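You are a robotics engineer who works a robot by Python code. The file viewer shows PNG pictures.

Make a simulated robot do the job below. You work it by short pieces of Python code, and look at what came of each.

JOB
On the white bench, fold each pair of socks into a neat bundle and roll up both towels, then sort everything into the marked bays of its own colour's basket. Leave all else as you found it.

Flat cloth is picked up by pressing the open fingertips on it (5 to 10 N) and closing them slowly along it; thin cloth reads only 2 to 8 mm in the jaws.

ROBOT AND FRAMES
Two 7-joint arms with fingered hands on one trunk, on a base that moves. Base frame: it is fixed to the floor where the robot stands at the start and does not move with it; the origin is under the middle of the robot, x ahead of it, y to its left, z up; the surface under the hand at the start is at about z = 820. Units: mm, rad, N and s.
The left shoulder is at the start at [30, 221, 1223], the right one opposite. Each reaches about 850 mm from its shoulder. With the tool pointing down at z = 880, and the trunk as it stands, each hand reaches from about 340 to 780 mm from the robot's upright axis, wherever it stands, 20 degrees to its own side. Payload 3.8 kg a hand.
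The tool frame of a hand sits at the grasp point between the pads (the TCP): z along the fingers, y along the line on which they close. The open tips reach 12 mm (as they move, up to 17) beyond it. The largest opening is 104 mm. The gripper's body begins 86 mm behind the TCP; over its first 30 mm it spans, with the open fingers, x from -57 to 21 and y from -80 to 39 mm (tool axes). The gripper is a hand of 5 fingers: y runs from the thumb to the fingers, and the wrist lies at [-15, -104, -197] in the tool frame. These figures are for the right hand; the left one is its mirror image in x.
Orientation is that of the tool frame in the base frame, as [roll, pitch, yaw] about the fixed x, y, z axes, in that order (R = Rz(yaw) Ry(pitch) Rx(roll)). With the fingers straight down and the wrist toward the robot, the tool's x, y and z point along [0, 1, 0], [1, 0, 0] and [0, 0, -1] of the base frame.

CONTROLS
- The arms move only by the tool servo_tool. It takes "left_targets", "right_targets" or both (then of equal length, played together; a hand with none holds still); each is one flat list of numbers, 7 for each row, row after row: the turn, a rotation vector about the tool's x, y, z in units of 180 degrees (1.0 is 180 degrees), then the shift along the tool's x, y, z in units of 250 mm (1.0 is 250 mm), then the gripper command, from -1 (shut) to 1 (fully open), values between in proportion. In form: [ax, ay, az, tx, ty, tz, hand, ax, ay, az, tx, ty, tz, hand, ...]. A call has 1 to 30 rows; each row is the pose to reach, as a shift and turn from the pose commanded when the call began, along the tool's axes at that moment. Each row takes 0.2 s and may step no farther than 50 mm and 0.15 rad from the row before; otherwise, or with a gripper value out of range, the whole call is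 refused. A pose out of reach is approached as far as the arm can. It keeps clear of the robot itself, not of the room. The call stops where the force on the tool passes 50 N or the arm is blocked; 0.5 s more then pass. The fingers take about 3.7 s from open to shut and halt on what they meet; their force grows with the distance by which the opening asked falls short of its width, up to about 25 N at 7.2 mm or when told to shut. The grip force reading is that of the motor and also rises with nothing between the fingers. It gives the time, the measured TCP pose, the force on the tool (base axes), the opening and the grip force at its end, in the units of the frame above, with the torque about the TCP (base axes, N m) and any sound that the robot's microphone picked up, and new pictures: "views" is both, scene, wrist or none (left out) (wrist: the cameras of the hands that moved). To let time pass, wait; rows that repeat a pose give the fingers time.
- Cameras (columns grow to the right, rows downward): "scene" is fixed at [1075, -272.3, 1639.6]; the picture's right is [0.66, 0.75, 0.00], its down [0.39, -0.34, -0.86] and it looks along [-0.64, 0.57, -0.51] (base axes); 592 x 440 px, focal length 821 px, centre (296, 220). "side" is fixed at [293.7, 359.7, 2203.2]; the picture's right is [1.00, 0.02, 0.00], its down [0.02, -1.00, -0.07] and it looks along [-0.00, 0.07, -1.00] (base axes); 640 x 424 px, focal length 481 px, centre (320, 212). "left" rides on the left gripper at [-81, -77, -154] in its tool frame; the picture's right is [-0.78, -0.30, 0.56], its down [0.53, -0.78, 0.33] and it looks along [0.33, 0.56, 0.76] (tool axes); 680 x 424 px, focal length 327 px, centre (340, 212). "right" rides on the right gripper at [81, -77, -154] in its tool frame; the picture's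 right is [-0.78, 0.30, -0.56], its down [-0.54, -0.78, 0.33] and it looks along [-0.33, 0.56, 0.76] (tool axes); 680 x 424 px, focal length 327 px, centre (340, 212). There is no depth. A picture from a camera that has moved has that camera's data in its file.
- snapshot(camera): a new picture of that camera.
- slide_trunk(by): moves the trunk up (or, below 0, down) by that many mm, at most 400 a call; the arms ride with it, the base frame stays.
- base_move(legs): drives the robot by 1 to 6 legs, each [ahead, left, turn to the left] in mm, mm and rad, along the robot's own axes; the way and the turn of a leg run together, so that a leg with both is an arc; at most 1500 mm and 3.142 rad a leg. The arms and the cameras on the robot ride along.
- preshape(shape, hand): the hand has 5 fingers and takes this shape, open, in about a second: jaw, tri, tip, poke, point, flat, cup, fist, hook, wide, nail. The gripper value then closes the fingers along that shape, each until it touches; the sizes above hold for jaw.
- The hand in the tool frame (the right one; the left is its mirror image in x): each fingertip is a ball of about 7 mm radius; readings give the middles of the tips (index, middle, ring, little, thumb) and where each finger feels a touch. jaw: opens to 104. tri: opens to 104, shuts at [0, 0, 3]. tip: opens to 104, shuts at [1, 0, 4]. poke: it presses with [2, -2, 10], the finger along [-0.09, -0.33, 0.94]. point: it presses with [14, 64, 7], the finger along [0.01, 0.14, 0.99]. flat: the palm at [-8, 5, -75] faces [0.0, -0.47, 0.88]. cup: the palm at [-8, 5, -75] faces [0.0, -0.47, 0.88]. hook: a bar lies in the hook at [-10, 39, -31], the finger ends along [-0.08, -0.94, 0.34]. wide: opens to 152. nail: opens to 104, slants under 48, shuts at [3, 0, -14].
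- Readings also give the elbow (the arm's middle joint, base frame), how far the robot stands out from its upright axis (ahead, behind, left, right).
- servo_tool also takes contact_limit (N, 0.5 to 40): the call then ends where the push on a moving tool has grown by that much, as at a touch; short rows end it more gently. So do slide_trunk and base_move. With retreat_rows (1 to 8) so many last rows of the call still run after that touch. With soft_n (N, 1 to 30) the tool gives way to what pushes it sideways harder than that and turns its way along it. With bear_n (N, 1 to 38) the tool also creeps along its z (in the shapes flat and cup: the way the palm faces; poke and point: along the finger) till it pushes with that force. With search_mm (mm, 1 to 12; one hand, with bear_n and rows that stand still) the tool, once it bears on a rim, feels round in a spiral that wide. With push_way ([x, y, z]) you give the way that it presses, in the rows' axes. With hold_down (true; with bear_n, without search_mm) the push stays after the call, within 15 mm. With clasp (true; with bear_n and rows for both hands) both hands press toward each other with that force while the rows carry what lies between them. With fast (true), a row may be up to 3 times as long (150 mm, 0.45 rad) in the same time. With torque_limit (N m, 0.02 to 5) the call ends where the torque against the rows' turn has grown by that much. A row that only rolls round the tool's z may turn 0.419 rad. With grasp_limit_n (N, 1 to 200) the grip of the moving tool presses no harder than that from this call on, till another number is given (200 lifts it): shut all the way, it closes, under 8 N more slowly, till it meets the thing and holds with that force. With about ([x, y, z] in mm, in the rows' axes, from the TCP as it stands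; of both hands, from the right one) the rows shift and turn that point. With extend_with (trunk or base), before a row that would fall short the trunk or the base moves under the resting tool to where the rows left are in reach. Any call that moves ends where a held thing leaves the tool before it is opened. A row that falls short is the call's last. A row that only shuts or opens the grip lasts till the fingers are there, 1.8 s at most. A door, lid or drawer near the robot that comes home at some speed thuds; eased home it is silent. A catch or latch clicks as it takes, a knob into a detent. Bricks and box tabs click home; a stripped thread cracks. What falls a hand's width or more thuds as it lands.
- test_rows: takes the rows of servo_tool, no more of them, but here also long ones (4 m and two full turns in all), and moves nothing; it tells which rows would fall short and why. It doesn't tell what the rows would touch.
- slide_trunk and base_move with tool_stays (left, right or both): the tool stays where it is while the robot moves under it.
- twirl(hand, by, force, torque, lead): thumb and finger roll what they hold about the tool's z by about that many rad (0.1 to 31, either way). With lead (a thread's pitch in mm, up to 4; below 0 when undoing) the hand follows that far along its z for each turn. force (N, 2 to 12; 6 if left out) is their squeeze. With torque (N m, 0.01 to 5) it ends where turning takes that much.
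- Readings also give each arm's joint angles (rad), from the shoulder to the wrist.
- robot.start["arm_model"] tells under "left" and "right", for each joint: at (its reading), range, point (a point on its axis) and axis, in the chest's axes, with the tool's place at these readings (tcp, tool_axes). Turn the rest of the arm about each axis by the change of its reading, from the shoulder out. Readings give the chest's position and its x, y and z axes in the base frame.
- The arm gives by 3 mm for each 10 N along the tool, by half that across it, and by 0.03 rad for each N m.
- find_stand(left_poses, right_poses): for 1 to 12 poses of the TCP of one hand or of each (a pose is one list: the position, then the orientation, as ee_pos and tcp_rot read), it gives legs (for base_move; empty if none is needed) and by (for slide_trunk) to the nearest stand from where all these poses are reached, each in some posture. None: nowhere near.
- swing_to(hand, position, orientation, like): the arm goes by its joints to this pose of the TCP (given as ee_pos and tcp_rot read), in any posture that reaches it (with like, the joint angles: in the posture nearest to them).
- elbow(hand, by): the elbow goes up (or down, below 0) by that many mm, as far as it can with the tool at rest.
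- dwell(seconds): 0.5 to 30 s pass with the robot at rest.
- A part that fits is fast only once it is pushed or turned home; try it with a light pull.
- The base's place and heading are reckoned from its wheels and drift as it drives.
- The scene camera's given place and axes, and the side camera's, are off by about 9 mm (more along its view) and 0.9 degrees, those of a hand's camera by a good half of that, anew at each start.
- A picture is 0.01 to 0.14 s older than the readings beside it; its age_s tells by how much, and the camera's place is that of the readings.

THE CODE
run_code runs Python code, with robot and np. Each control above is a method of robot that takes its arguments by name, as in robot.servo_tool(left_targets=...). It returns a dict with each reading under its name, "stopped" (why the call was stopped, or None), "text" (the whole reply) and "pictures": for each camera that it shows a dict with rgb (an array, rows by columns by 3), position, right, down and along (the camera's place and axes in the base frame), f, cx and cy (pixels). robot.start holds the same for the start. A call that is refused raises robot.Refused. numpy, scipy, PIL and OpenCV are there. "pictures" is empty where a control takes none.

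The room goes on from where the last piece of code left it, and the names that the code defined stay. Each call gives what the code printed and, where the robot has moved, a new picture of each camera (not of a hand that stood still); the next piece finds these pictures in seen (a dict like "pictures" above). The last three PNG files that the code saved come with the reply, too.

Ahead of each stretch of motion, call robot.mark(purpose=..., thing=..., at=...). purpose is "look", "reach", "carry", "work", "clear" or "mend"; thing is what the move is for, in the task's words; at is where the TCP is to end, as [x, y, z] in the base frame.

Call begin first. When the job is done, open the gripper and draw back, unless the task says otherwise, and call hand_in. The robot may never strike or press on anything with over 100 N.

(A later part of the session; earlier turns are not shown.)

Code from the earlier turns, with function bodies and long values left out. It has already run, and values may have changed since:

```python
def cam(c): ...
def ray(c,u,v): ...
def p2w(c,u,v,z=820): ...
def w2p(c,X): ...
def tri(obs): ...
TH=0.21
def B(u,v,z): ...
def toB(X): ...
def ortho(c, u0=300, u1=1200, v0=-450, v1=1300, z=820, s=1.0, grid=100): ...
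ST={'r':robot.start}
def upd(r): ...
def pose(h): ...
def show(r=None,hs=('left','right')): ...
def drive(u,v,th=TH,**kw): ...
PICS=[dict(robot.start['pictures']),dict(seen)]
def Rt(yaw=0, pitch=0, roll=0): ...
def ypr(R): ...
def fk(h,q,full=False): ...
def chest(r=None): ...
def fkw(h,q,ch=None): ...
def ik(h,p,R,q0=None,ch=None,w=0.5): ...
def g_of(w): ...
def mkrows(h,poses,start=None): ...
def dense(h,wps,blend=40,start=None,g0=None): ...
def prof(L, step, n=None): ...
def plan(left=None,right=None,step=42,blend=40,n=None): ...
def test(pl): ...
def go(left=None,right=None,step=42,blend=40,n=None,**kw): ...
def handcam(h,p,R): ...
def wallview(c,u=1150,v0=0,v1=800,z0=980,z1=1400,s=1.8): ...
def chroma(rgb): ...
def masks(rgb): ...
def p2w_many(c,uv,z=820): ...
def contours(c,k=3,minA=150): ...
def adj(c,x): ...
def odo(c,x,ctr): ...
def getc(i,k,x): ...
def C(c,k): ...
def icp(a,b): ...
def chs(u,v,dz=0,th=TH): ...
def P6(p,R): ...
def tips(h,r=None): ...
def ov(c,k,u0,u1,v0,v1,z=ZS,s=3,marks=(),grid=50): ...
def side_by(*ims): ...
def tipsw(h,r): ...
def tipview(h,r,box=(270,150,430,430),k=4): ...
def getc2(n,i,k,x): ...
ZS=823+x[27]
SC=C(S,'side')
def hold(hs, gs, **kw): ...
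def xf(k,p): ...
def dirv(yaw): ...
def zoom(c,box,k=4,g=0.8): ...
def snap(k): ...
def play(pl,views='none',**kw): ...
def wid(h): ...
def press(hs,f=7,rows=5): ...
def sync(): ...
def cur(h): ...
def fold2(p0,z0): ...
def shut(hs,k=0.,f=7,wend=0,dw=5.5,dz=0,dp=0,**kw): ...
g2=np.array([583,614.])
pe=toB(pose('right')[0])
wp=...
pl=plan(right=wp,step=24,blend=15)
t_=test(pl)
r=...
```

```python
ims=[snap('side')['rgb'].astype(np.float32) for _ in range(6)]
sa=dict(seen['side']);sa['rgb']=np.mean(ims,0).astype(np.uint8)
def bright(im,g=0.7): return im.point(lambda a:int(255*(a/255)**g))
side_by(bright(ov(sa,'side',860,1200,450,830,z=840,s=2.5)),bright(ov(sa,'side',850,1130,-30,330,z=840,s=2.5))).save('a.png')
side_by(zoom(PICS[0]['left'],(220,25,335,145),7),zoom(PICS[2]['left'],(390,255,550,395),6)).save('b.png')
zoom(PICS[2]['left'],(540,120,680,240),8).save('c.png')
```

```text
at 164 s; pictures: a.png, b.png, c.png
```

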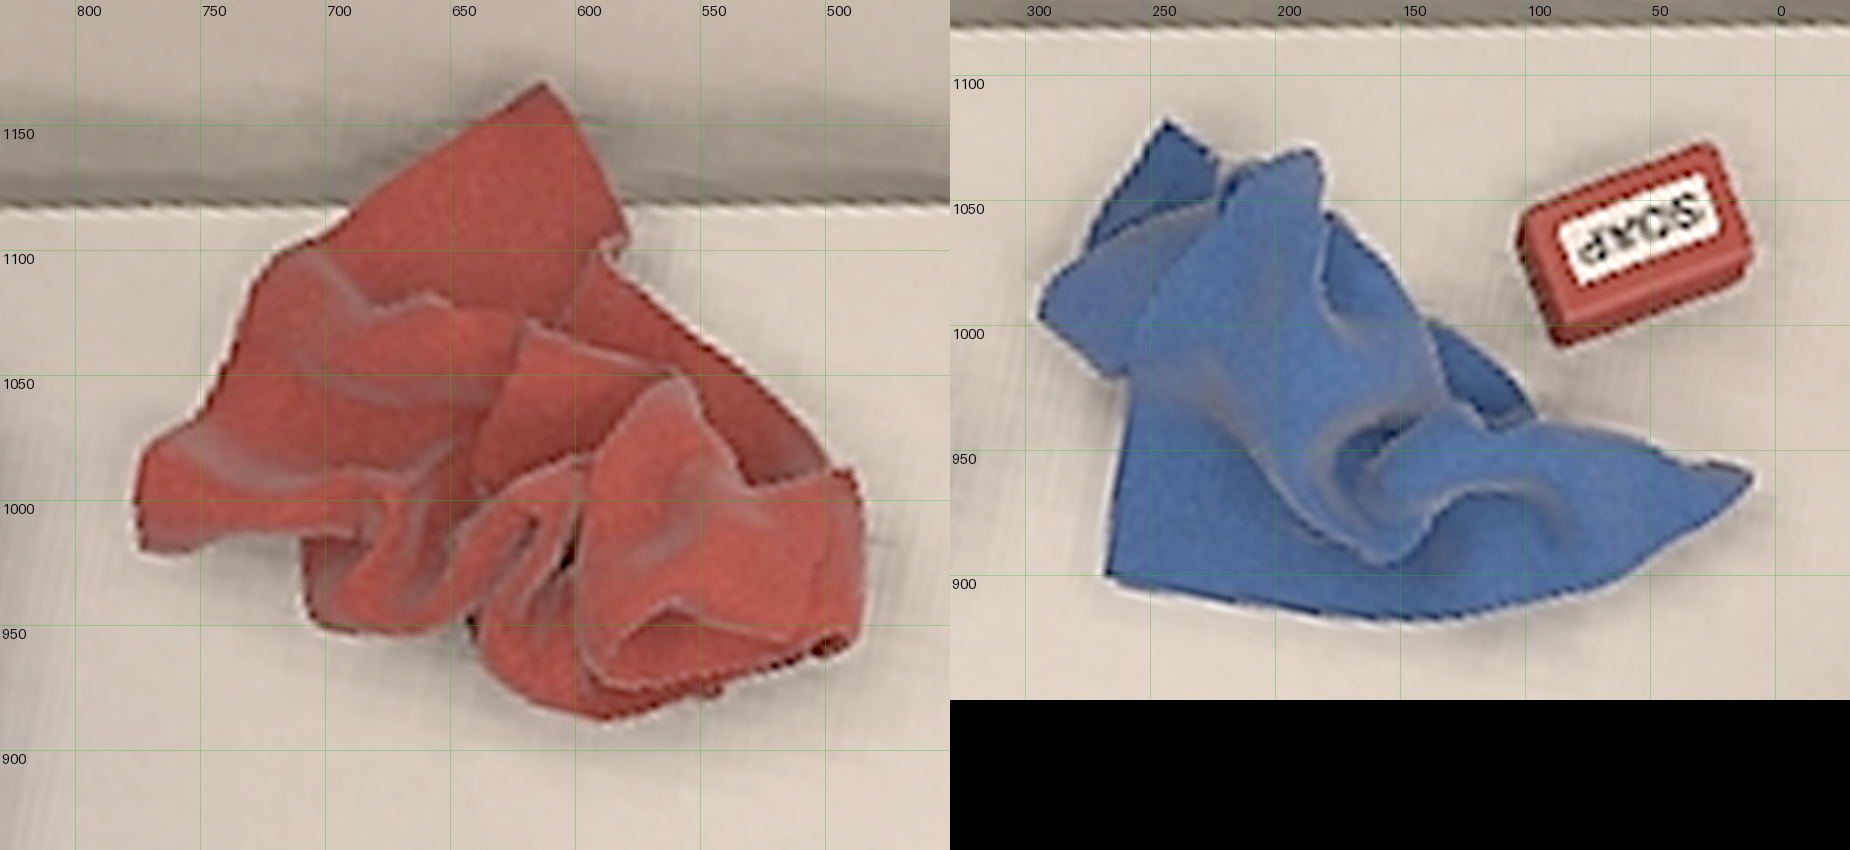

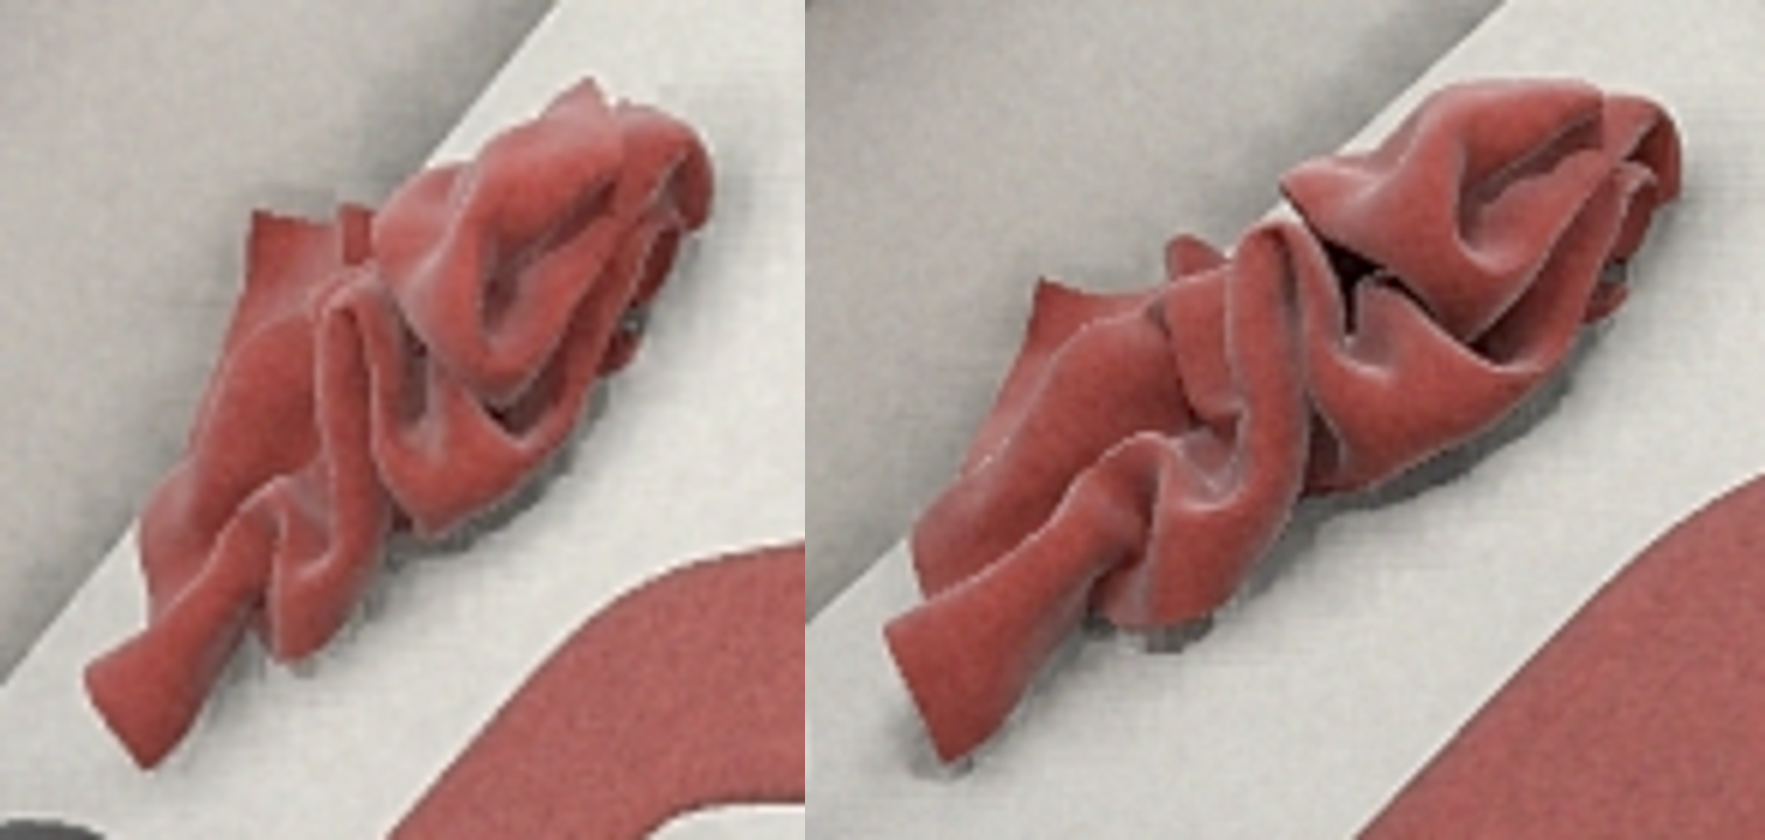

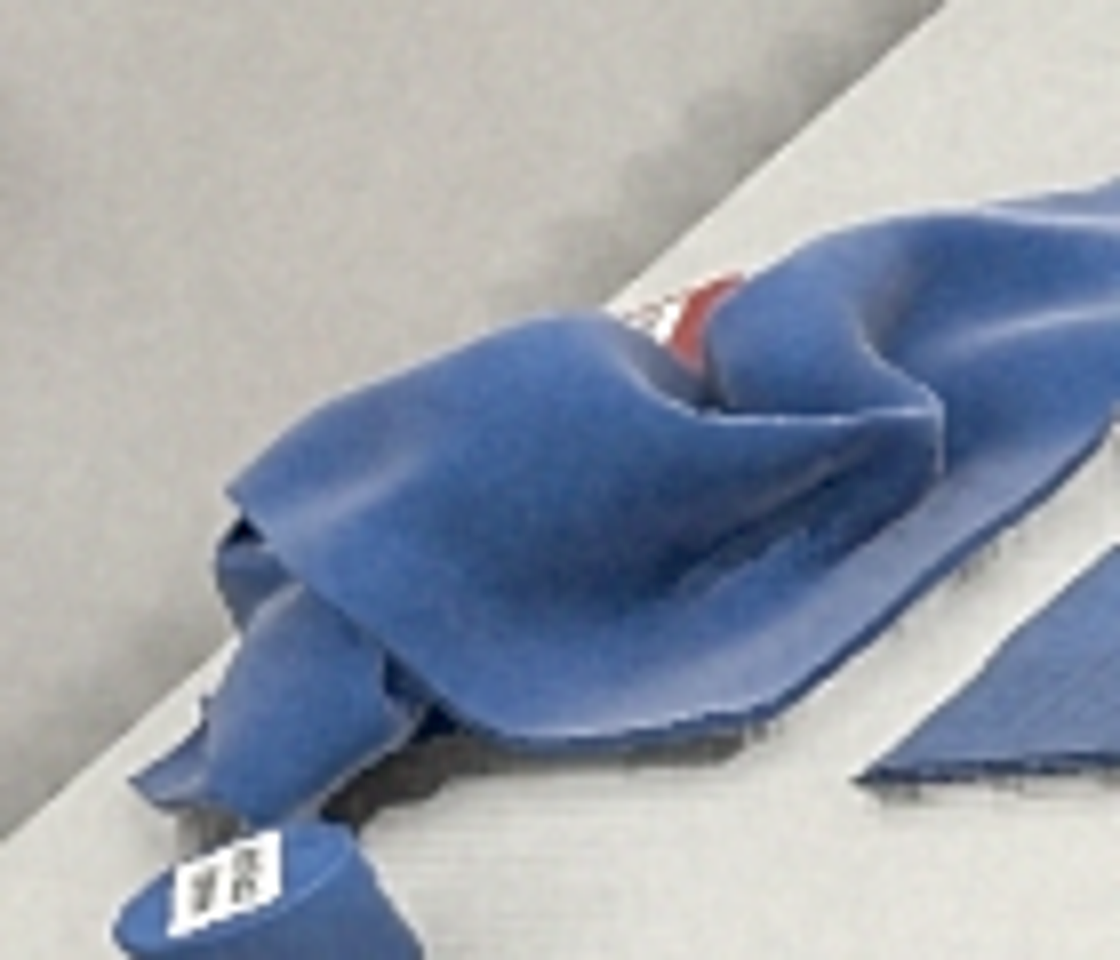

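```python
for dz in(0,-100,-180):
  for th in(0,-15):
    row=[]
    for pit in(0,15,30,40):
        best=0
        for du in range(700,1000,10):
            if ik('left',B(185+du,500+200-(0 if th==0 else 60),840),Rt(th*0,pit),[1.0,.4,-.8,.6,.7,-.6,.2],chs(185,500,dz,TH+np.radians(th)),w=.1)[1]<1.5: best=du
            elif best: break
        row.append((pit,185+best))
    print(dz,th,row)
# 3D of the red corner
print(toB(tri([(C(PICS[0]['left'],'left'),220+148/7,25+768/7),(C(PICS[2]['left'],'left'),390+(950-805)/6,255+762/6),(SC,*w2p(SC,B(981,773,840)))])[0]))
print(toB(tri([(C(PICS[0]['left'],'left'),220+88/7,25+675/7),(C(PICS[2]['left'],'left'),390+(886-805)/6,255+628/6),(SC,*w2p(SC,B(1020,772,840)))])[0]))
print(toB(tri([(C(PICS[0]['left'],'left'),220+255/7,25+212/7),(C(PICS[2]['left'],'left'),390+(1043-805)/6,255+280/6),(SC,*w2p(SC,B(1167,613,840)))])[0]))
```

```text
0 0 [(0, 905), (15, 945), (30, 965), (40, 965)]
0 -15 [(0, 965), (15, 995), (30, 1015), (40, 1015)]
-100 0 [(0, 925), (15, 975), (30, 995), (40, 1005)]
-100 -15 [(0, 985), (15, 1025), (30, 1055), (40, 1055)]
-180 0 [(0, 935), (15, 985), (30, 1015), (40, 1025)]
-180 -15 [(0, 995), (15, 1035), (30, 1065), (40, 1085)]
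[982.77387495 772.15076437 833.37701836]
[1007.971934    761.26407439  861.54534728]
[1156.25833438  606.36938707  852.91169977]
at 164 s; pictures: none, as the robot has not moved
```

```python
robot.mark(purpose='reach',thing='red towel, corner',at=B(992,752,842).tolist())
r=drive(178,600,TH-np.radians(17));sync();show()
pl=plan(left=[(B(800,680,950),Rt(-3,18),g_of(50)),(B(950,742,895),Rt(0,25),g_of(56))])
t_=test(pl);test(plan(left=[(B(950,742,895),Rt(0,25),g_of(56)),(B(998,745,845),Rt(0,25))]))
if 'every row' in t_['text']:
    r=play(pl,views='both');show()
    zoom(r['pictures']['left'],(250,20,680,380),3).save('a.png')
```

```text
t 165.6 stopped None | base [175. 608.] -0.081 chest [ 166.  614. 1226.]
  left uvz [604.7 604.1 974.7] rot [3.088, 0.003, 1.405] F [0.1, 0.4, -0.2] w 32.0 g 0.0 q [ 1.09  0.99 -1.23  2.38  0.62 -1.44  1.23] elb [ 486.  986. 1137.]
  right uvz [592.1 233.3 985.6] rot [2.882, 0.0, 2.023] F [-0.2, 0.0, -0.4] w 38.6 g 0.0 q [ 0.28  1.   -0.19  2.03  1.11 -0.94 -0.03] elb [ 131.  137. 1072.]
TEST 11 rows: every row is in reach
left fingertips at the last pose, as now bent (base frame): [[799.0, 920.0, 902.0], [796.0, 937.0, 902.0], [792.0, 954.0, 906.0], [785.0, 966.0, 918.0], [754.0, 917.0, 882.0]]
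TEST 12 rows: every row is in reach
left fingertips at the last pose, as now bent (base frame): [[846.0, 933.0, 852.0], [842.0, 950.0, 852.0], [838.0, 967.0, 856.0], [831.0, 979.0, 868.0], [801.0, 930.0, 832.0]]
t 168.8 stopped None | base [175. 608.] -0.081 chest [ 166.  611. 1226.]
  left uvz [950.8 739.7 895.7] rot [2.703, -0.005, 1.782] F [0.4, -0.1, 0.0] w 55.2 g 0.1 q [ 1.05  0.78 -1.2   1.21  0.16 -0.7   1.28] elb [ 506.  933. 1106.]
  right uvz [592.3 230.7 984.6] rot [2.881, -0.004, 2.022] F [0.1, -0.1, 0.1] w 38.6 g 0.2 q [ 0.28  1.   -0.19  2.03  1.11 -0.94 -0.03] elb [ 131.  137. 1072.]
at 169 s; pictures: scene, right, left, side, a.png
```

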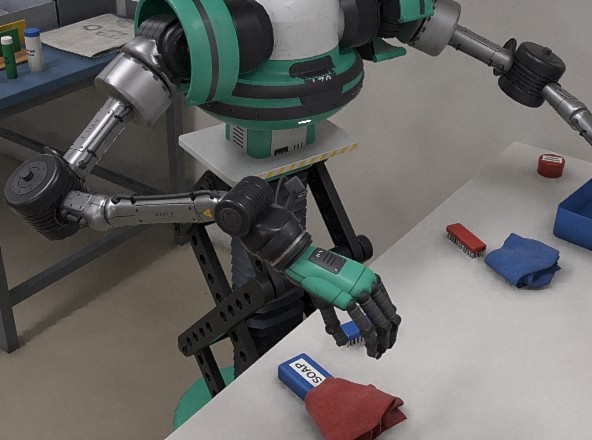

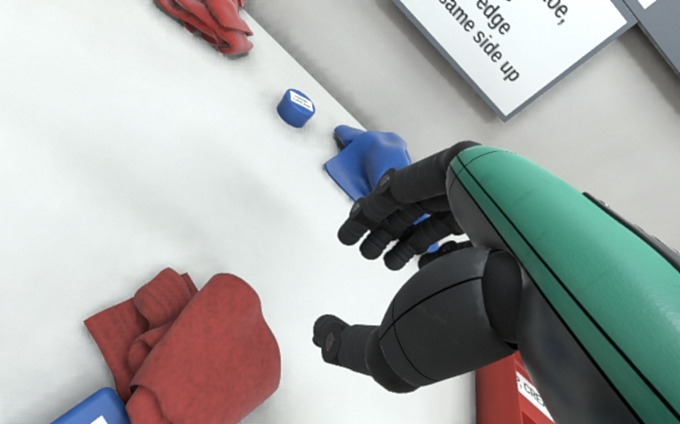

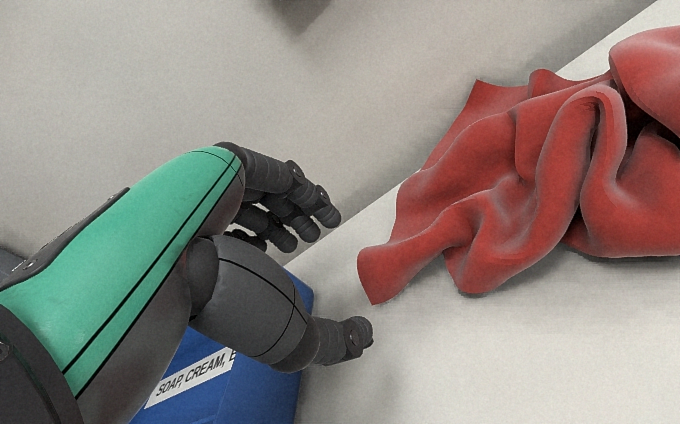

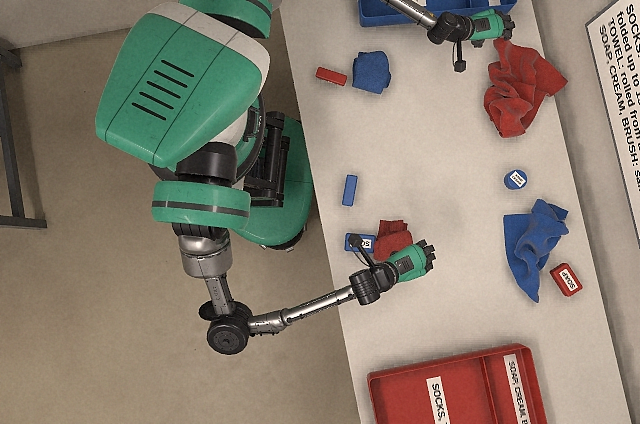

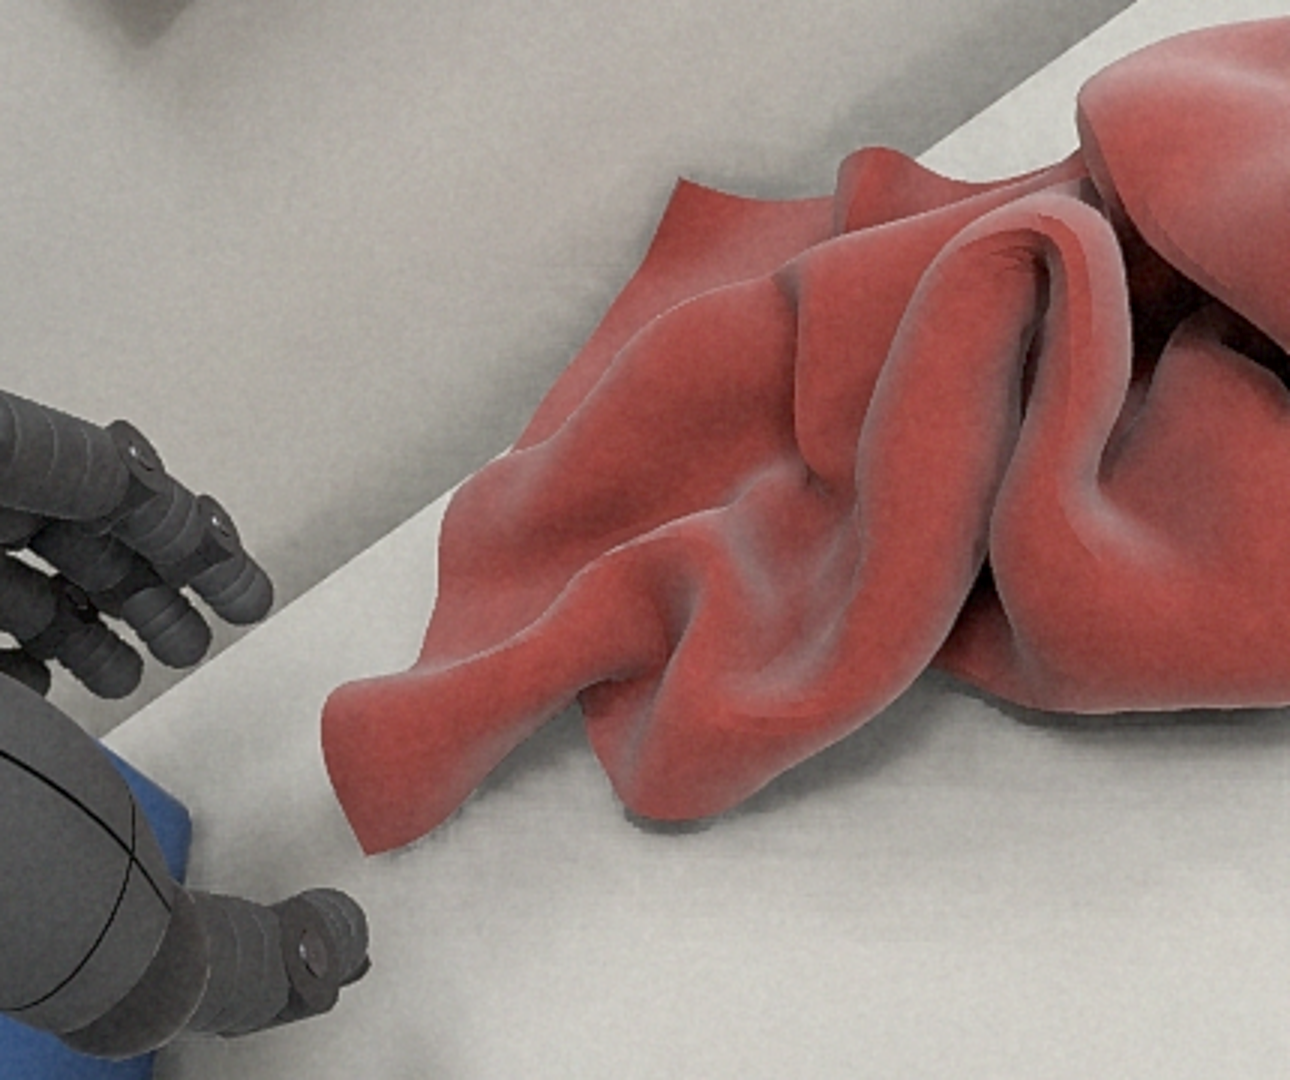

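```python
c=C(seen['left'],'left')
for nm,uv,z in[('corner',(372.3,305),828),('corner',(372.3,305),834),('ridge end top',(359,250),860),('ridge bottom',(400,291),828),('back foot',(389,241),835),('bench back edge',(340,217),822),('bench back edge',(600,19),822)]: print(nm,toB(p2w(c,*uv,z)).round())
print(tips('left').round())
```

```text
corner [979. 761. 828.]
corner [974. 757. 834.]
ridge end top [1003.  746.  860.]
ridge bottom [978. 736. 828.]
back foot [1025.  732.  835.]
bench back edge [1126.  791.  822.]
bench back edge [1150.  485.  822.]
[[984. 734. 907.]
 [984. 751. 907.]
 [982. 768. 911.]
 [980. 782. 923.]
 [920. 739. 878.]]
at 169 s; pictures: none, as the robot has not moved
```

```python
pl=plan(left=[(B(992,739,886),Rt(0,20),g_of(58)),(B(997,738,847),Rt(0,18))],step=22,blend=12);t_=test(pl)
r=play(pl,views='wrist');show(hs=['left']);print(tips('left').round())
a=zoom(r['pictures']['left'],(250,100,550,400),3)
r=shut(['left'],k=0,f=0,dz=-7,views='wrist');show(hs=['left'])
side_by(a,zoom(r['pictures']['left'],(250,100,550,400),3)).save('a.png')
```

```text
TEST 5 rows: every row is in reach
left fingertips at the last pose, as now bent (base frame): [[856.0, 930.0, 854.0], [852.0, 947.0, 854.0], [848.0, 963.0, 858.0], [844.0, 977.0, 870.0], [788.0, 922.0, 833.0]]
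t 170.2 stopped None | base [175. 608.] -0.081 chest [ 166.  611. 1226.]
  left uvz [996.1 736.9 846.6] rot [2.829, 0.003, 1.778] F [0.3, 0.0, 0.0] w 57.5 g 0.0 q [ 1.18  0.45 -1.28  0.54  0.55 -0.44  0.91] elb [ 536.  838. 1110.]
[[1031.  730.  854.]
 [1031.  748.  854.]
 [1030.  765.  857.]
 [1029.  779.  869.]
 [ 961.  738.  832.]]
t 174.4 stopped None | base [175. 608.] -0.081 chest [ 166.  611. 1226.]
  left uvz [997.1 737.1 840.1] rot [2.829, 0.005, 1.78] F [0.1, 0.1, -0.1] w 7.6 g 25.3 q [ 1.18  0.41 -1.28  0.48  0.56 -0.41  0.89] elb [ 536.  827. 1108.]
at 175 s; pictures: scene, left, side, a.png
```

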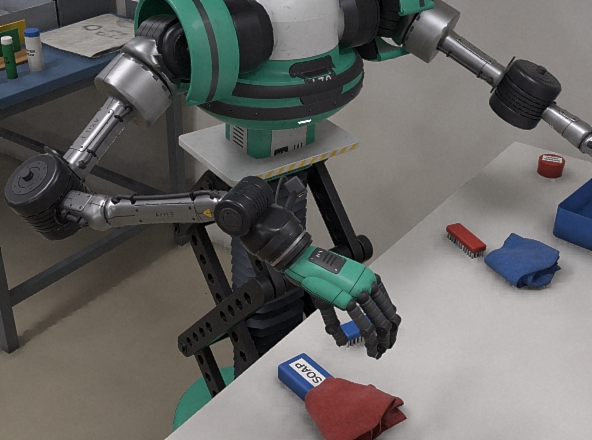

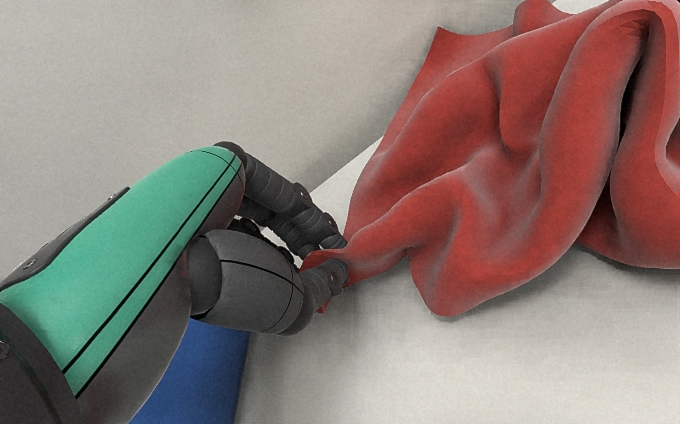

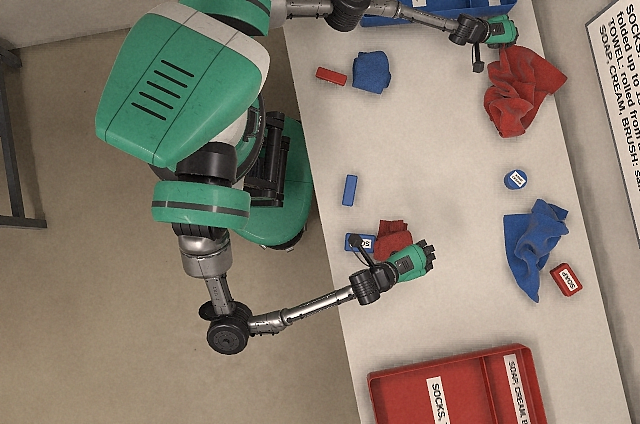

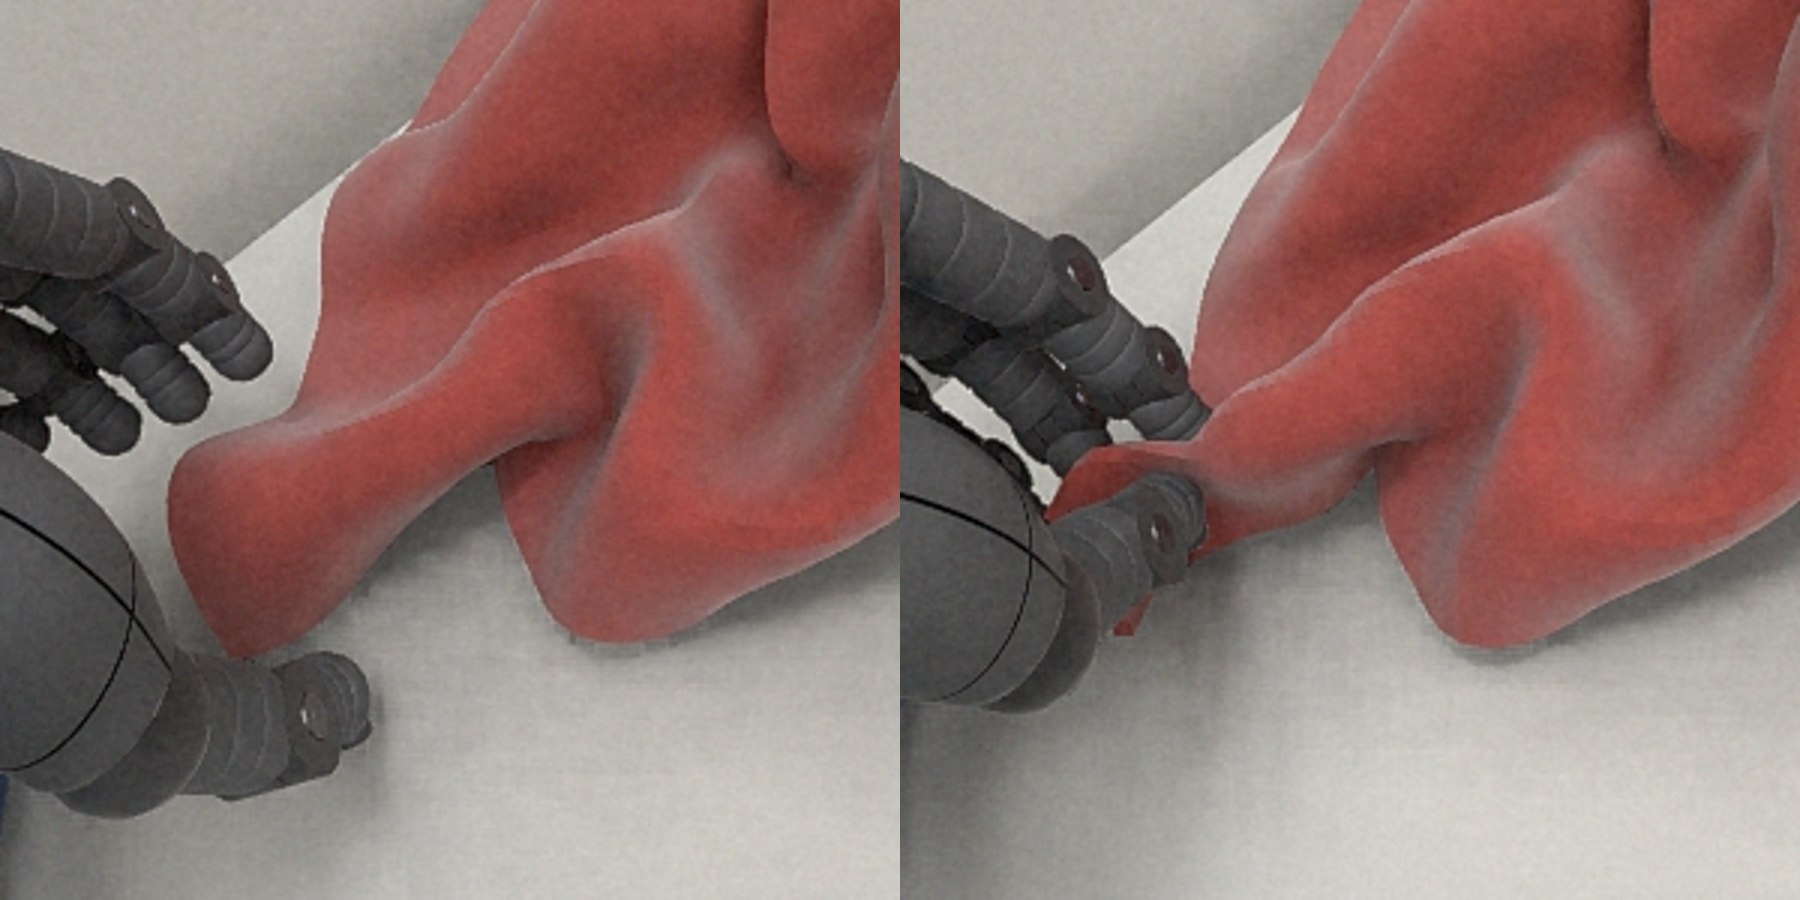

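```python
robot.mark(purpose='work',thing='red towel, draw it out',at=B(630,610,915).tolist())
r=go(left=[(B(985,735,870),),(B(900,720,905),Rt(-5,15)),(B(740,640,920),Rt(-17,12)),(B(640,580,920),Rt(-25,10))],step=32,views='both');show(hs=['left'])
bright(ov(snap('side'),'side',500,1200,300,900,z=835,s=1.5)).save('a.png')
```

```text
t 178.3 stopped None | base [175. 608.] -0.081 chest [ 166.  611. 1227.]
  left uvz [639.1 579.7 919.1] rot [2.971, 0.0, 1.349] F [0.2, 0.1, -0.5] w 5.3 g 25.1 q [ 1.02  0.95 -1.36  2.23  0.34 -1.22  1.26] elb [ 484.  977. 1117.]
at 179 s; pictures: scene, left, side, a.png
```

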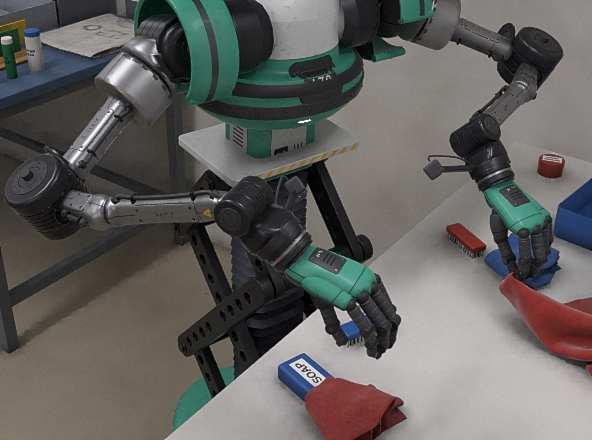

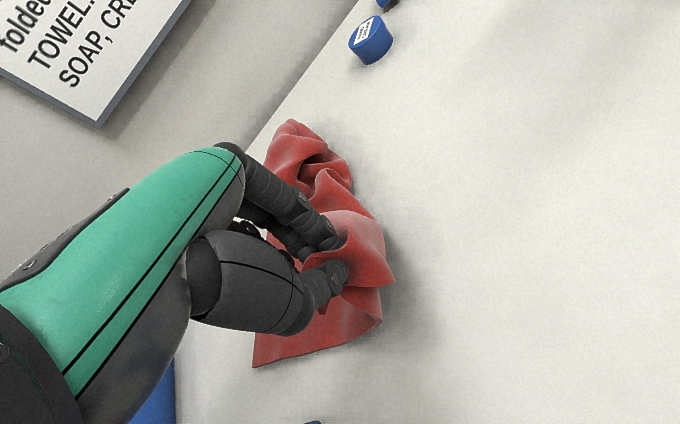

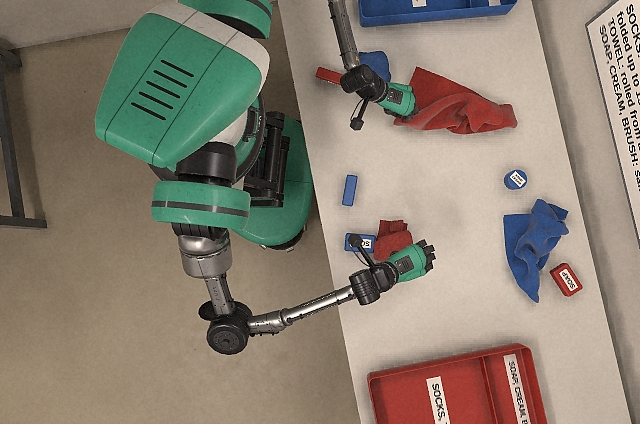

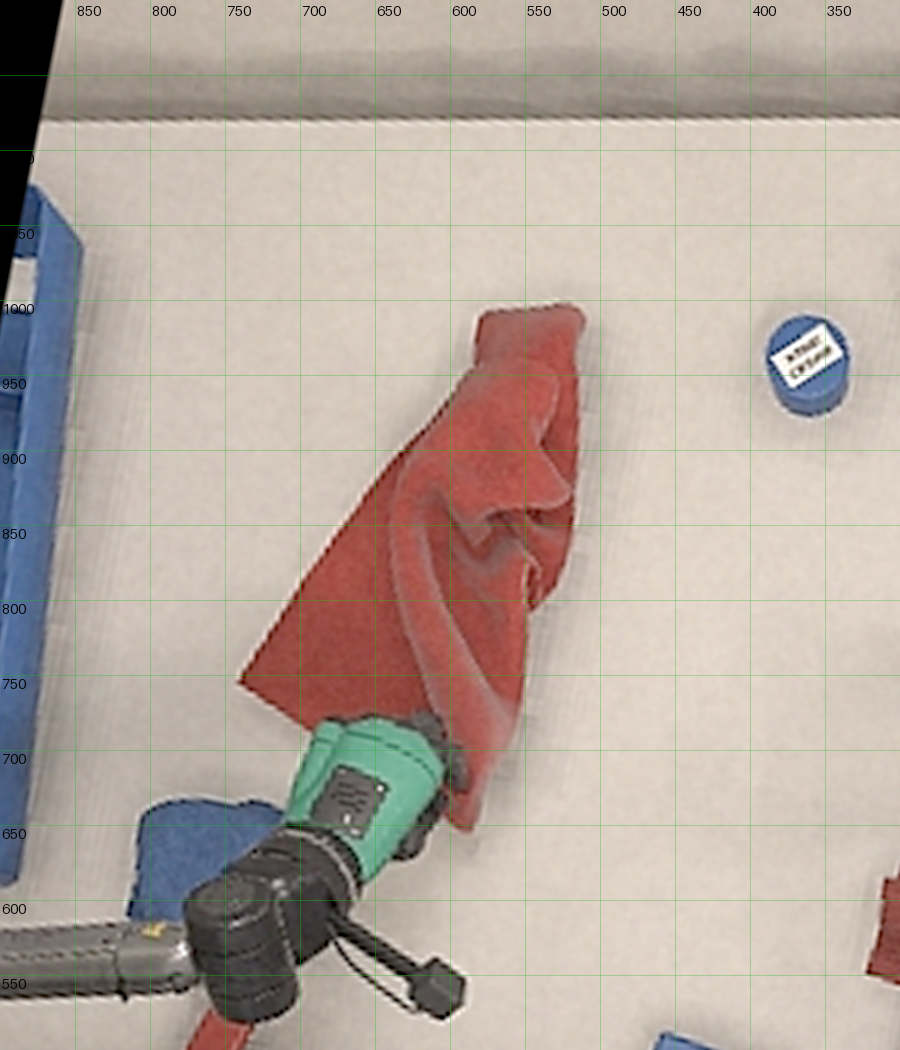

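```python
pl=plan(left=[(B(655,540,890),Rt(-25,8)),(B(680,505,848),Rt(-25,6))],step=24);t_=test(pl)
r=play(pl,views='wrist');a=zoom(r['pictures']['left'],(200,50,600,424),2)
robot.mark(purpose='clear',thing='red towel',at=B(690,600,930).tolist())
r=go(left=[(B(680,505,846),None,g_of(32))],n=4)
r=go(left=[(B(678,505,895),None,g_of(38)),(B(690,620,935),Rt(-25,4),g_of(44))],step=36,blend=15)
robot.mark(purpose='reach',thing='red towel, both corners',at=B(750,712,835).tolist())
r=drive(168,565,TH);sync();show()
side_by(a,bright(ov(snap('side'),'side',560,1080,400,850,z=830,s=2))).save('a.png')
```

```text
TEST 6 rows: every row is in reach
left fingertips at the last pose, as now bent (base frame): [[573.0, 631.0, 845.0], [573.0, 646.0, 847.0], [570.0, 663.0, 848.0], [574.0, 676.0, 861.0], [558.0, 637.0, 848.0]]
t 184.9 stopped None | base [168. 563.] 0.207 chest [ 158.  565. 1226.]
  left uvz [658.8 719.1 935.5] rot [3.072, -0.002, 1.623] F [0.1, 0.1, -0.2] w 43.5 g 0.0 q [ 1.1   1.03 -1.28  2.1   0.65 -1.13  1.03] elb [ 355. 1021. 1142.]
  right uvz [673.3 318.5 985. ] rot [2.881, -0.002, 2.304] F [-0.1, 0.1, -0.2] w 38.6 g 0.1 q [ 0.28  1.   -0.19  2.03  1.11 -0.94 -0.03] elb [ 256.  100. 1072.]
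at 185 s; pictures: scene, right, left, side, a.png
```

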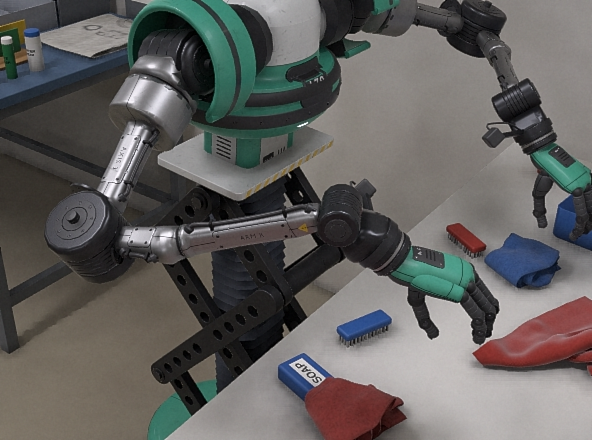

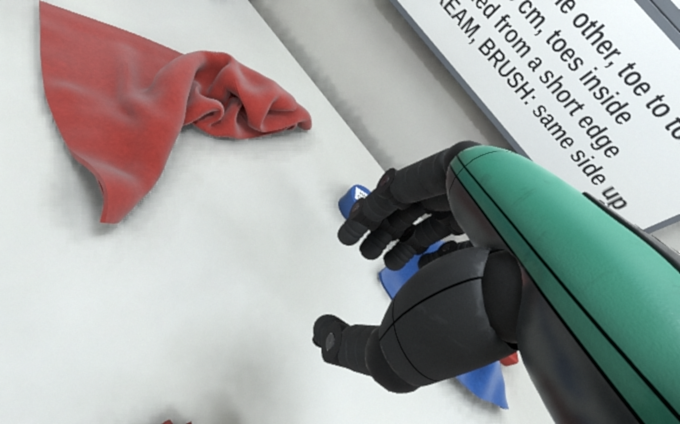

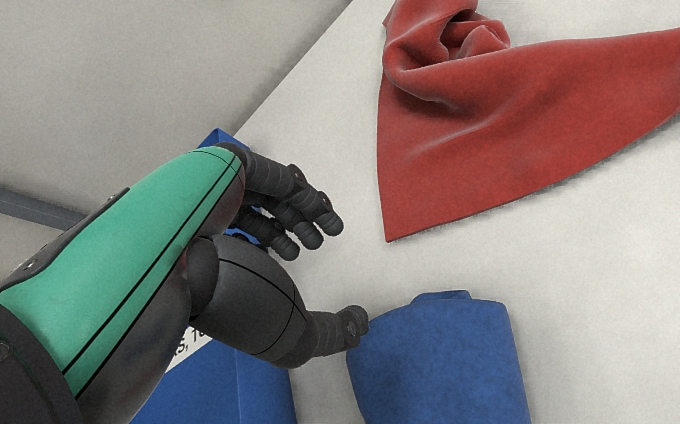

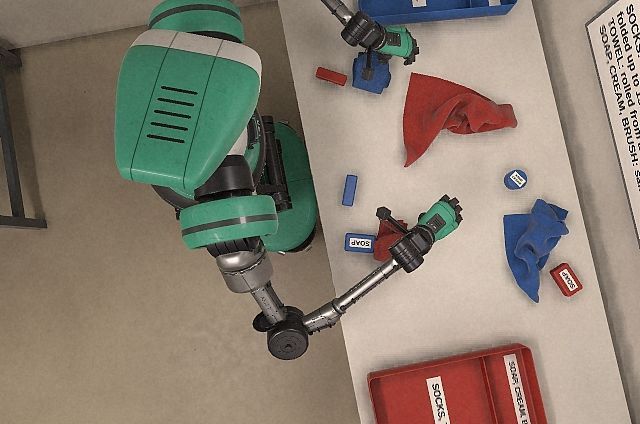

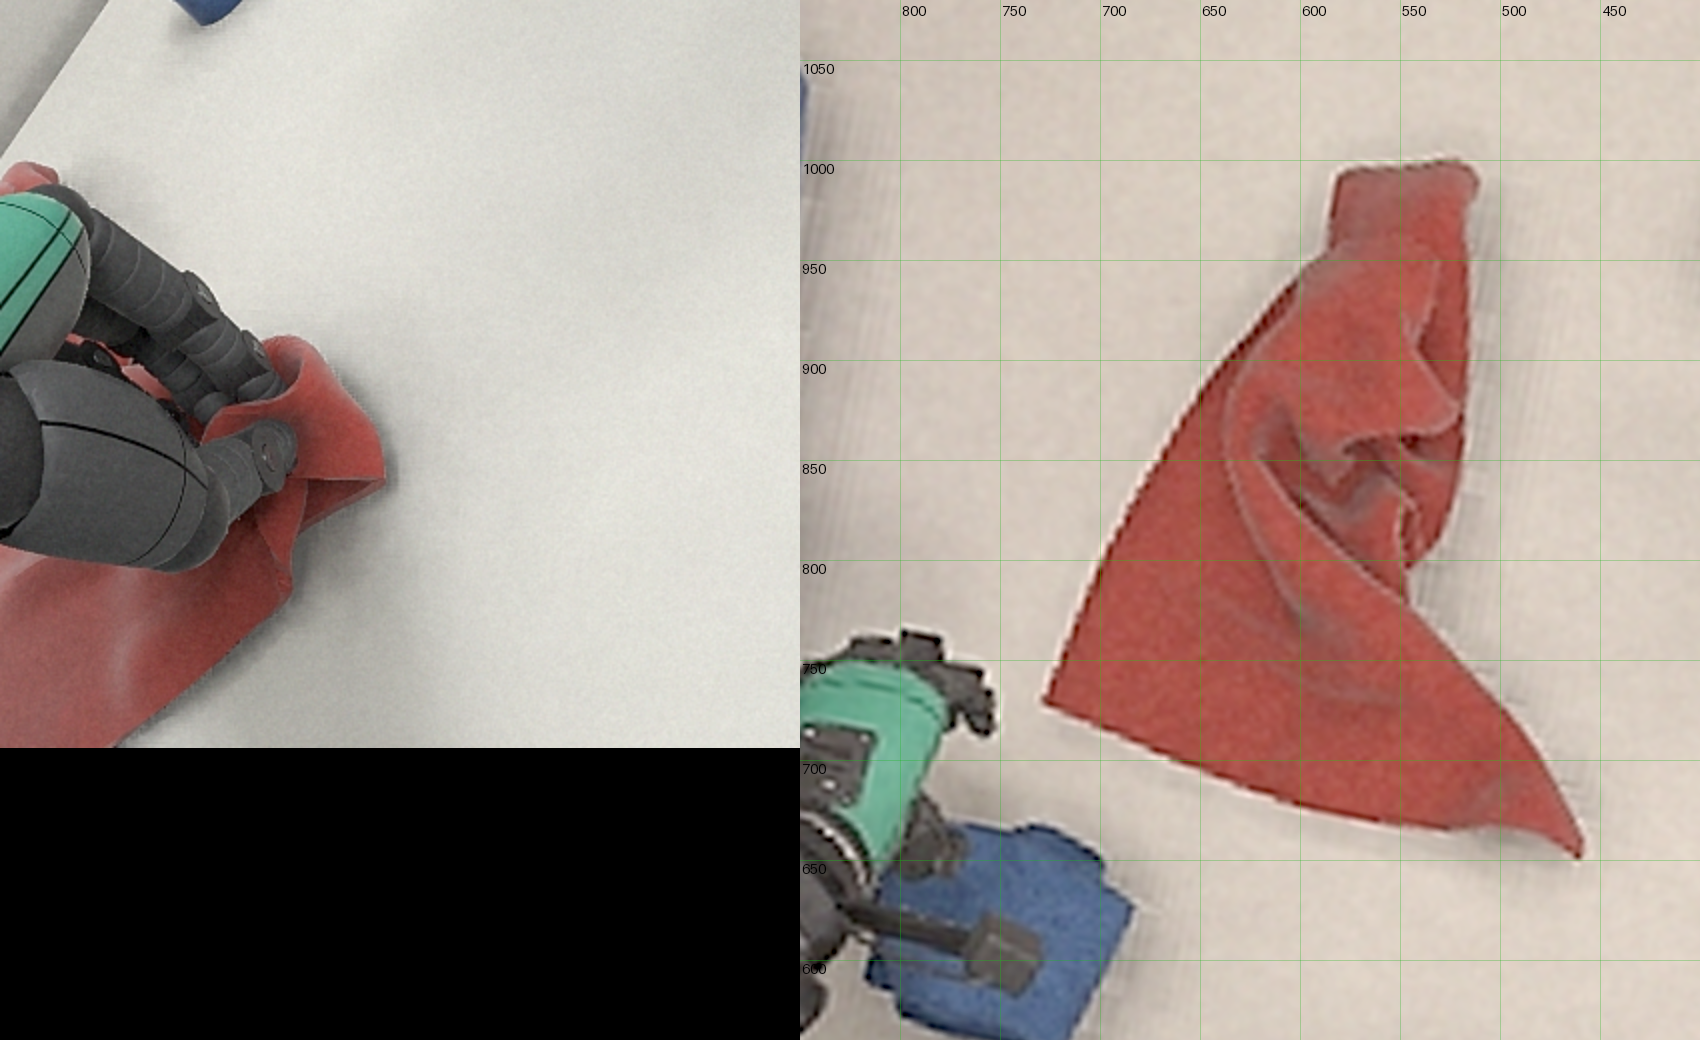

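```python
side_by(ov(seen['left'],'left',660,840,600,780,z=826,s=4),ov(seen['right'],'right',600,780,400,580,z=826,s=4)).save('b.png')
yL,yR=-18,16
gL=np.array([720,690.])+23*dirv(yL);gR=np.array([666,492.])+23*dirv(yR)
pl=plan(left=[(B(*(gL-[15,-5]),900),Rt(yL,4,-2),g_of(44)),(B(*gL,868),)],right=[(B(670,440,930),Rt(20,8),g_of(44)),(B(*gR,872),Rt(yR,4,2))]);t_=test(pl)
if 'every row' in t_['text']:
    r=play(pl,views='wrist');show()
    side_by(ov(r['pictures']['left'],'left',660,840,600,780,z=826,s=4,marks=tips('left')),ov(r['pictures']['right'],'right',600,780,400,580,z=826,s=4,marks=tips('right'))).save('a.png')
    print(tips('left').round(1),tips('right').round(1))
```

```text
TEST 7 rows: every row is in reach
left fingertips at the last pose, as now bent (base frame): [[612.0, 814.0, 867.0], [613.0, 831.0, 866.0], [615.0, 848.0, 868.0], [618.0, 862.0, 881.0], [554.0, 826.0, 863.0]]
right fingertips at the last pose, as now bent (base frame): [[590.0, 648.0, 870.0], [598.0, 633.0, 869.0], [606.0, 619.0, 872.0], [615.0, 607.0, 885.0], [544.0, 617.0, 867.0]]
t 187.6 stopped None | base [168. 563.] 0.205 chest [ 158.  564. 1226.]
  left uvz [742.1 683.2 869. ] rot [3.07, 0.035, 1.462] F [0.4, 0.3, -0.1] w 43.5 g 0.1 q [ 1.08  0.76 -1.32  1.63  0.74 -0.84  0.72] elb [ 401.  965. 1108.]
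  right uvz [687.7 497.7 871.3] rot [3.068, -0.033, 2.065] F [0.2, 0.0, 0.2] w 42.6 g 0.0 q [ 0.52  0.44 -0.69  1.82  0.34 -1.21  0.5 ] elb [335. 236. 988.]
[[767.2 669.1 867.6]
 [773.9 684.1 865.6]
 [778.6 700.2 869.3]
 [784.6 713.9 881.6]
 [713.8 692.6 864. ]] [[714.6 512.  869.6]
 [719.1 495.3 868.3]
 [723.1 479.9 871.9]
 [729.  465.4 883.8]
 [658.5 489.4 865.7]]
at 188 s; pictures: scene, right, left, side, b.png, a.png
```

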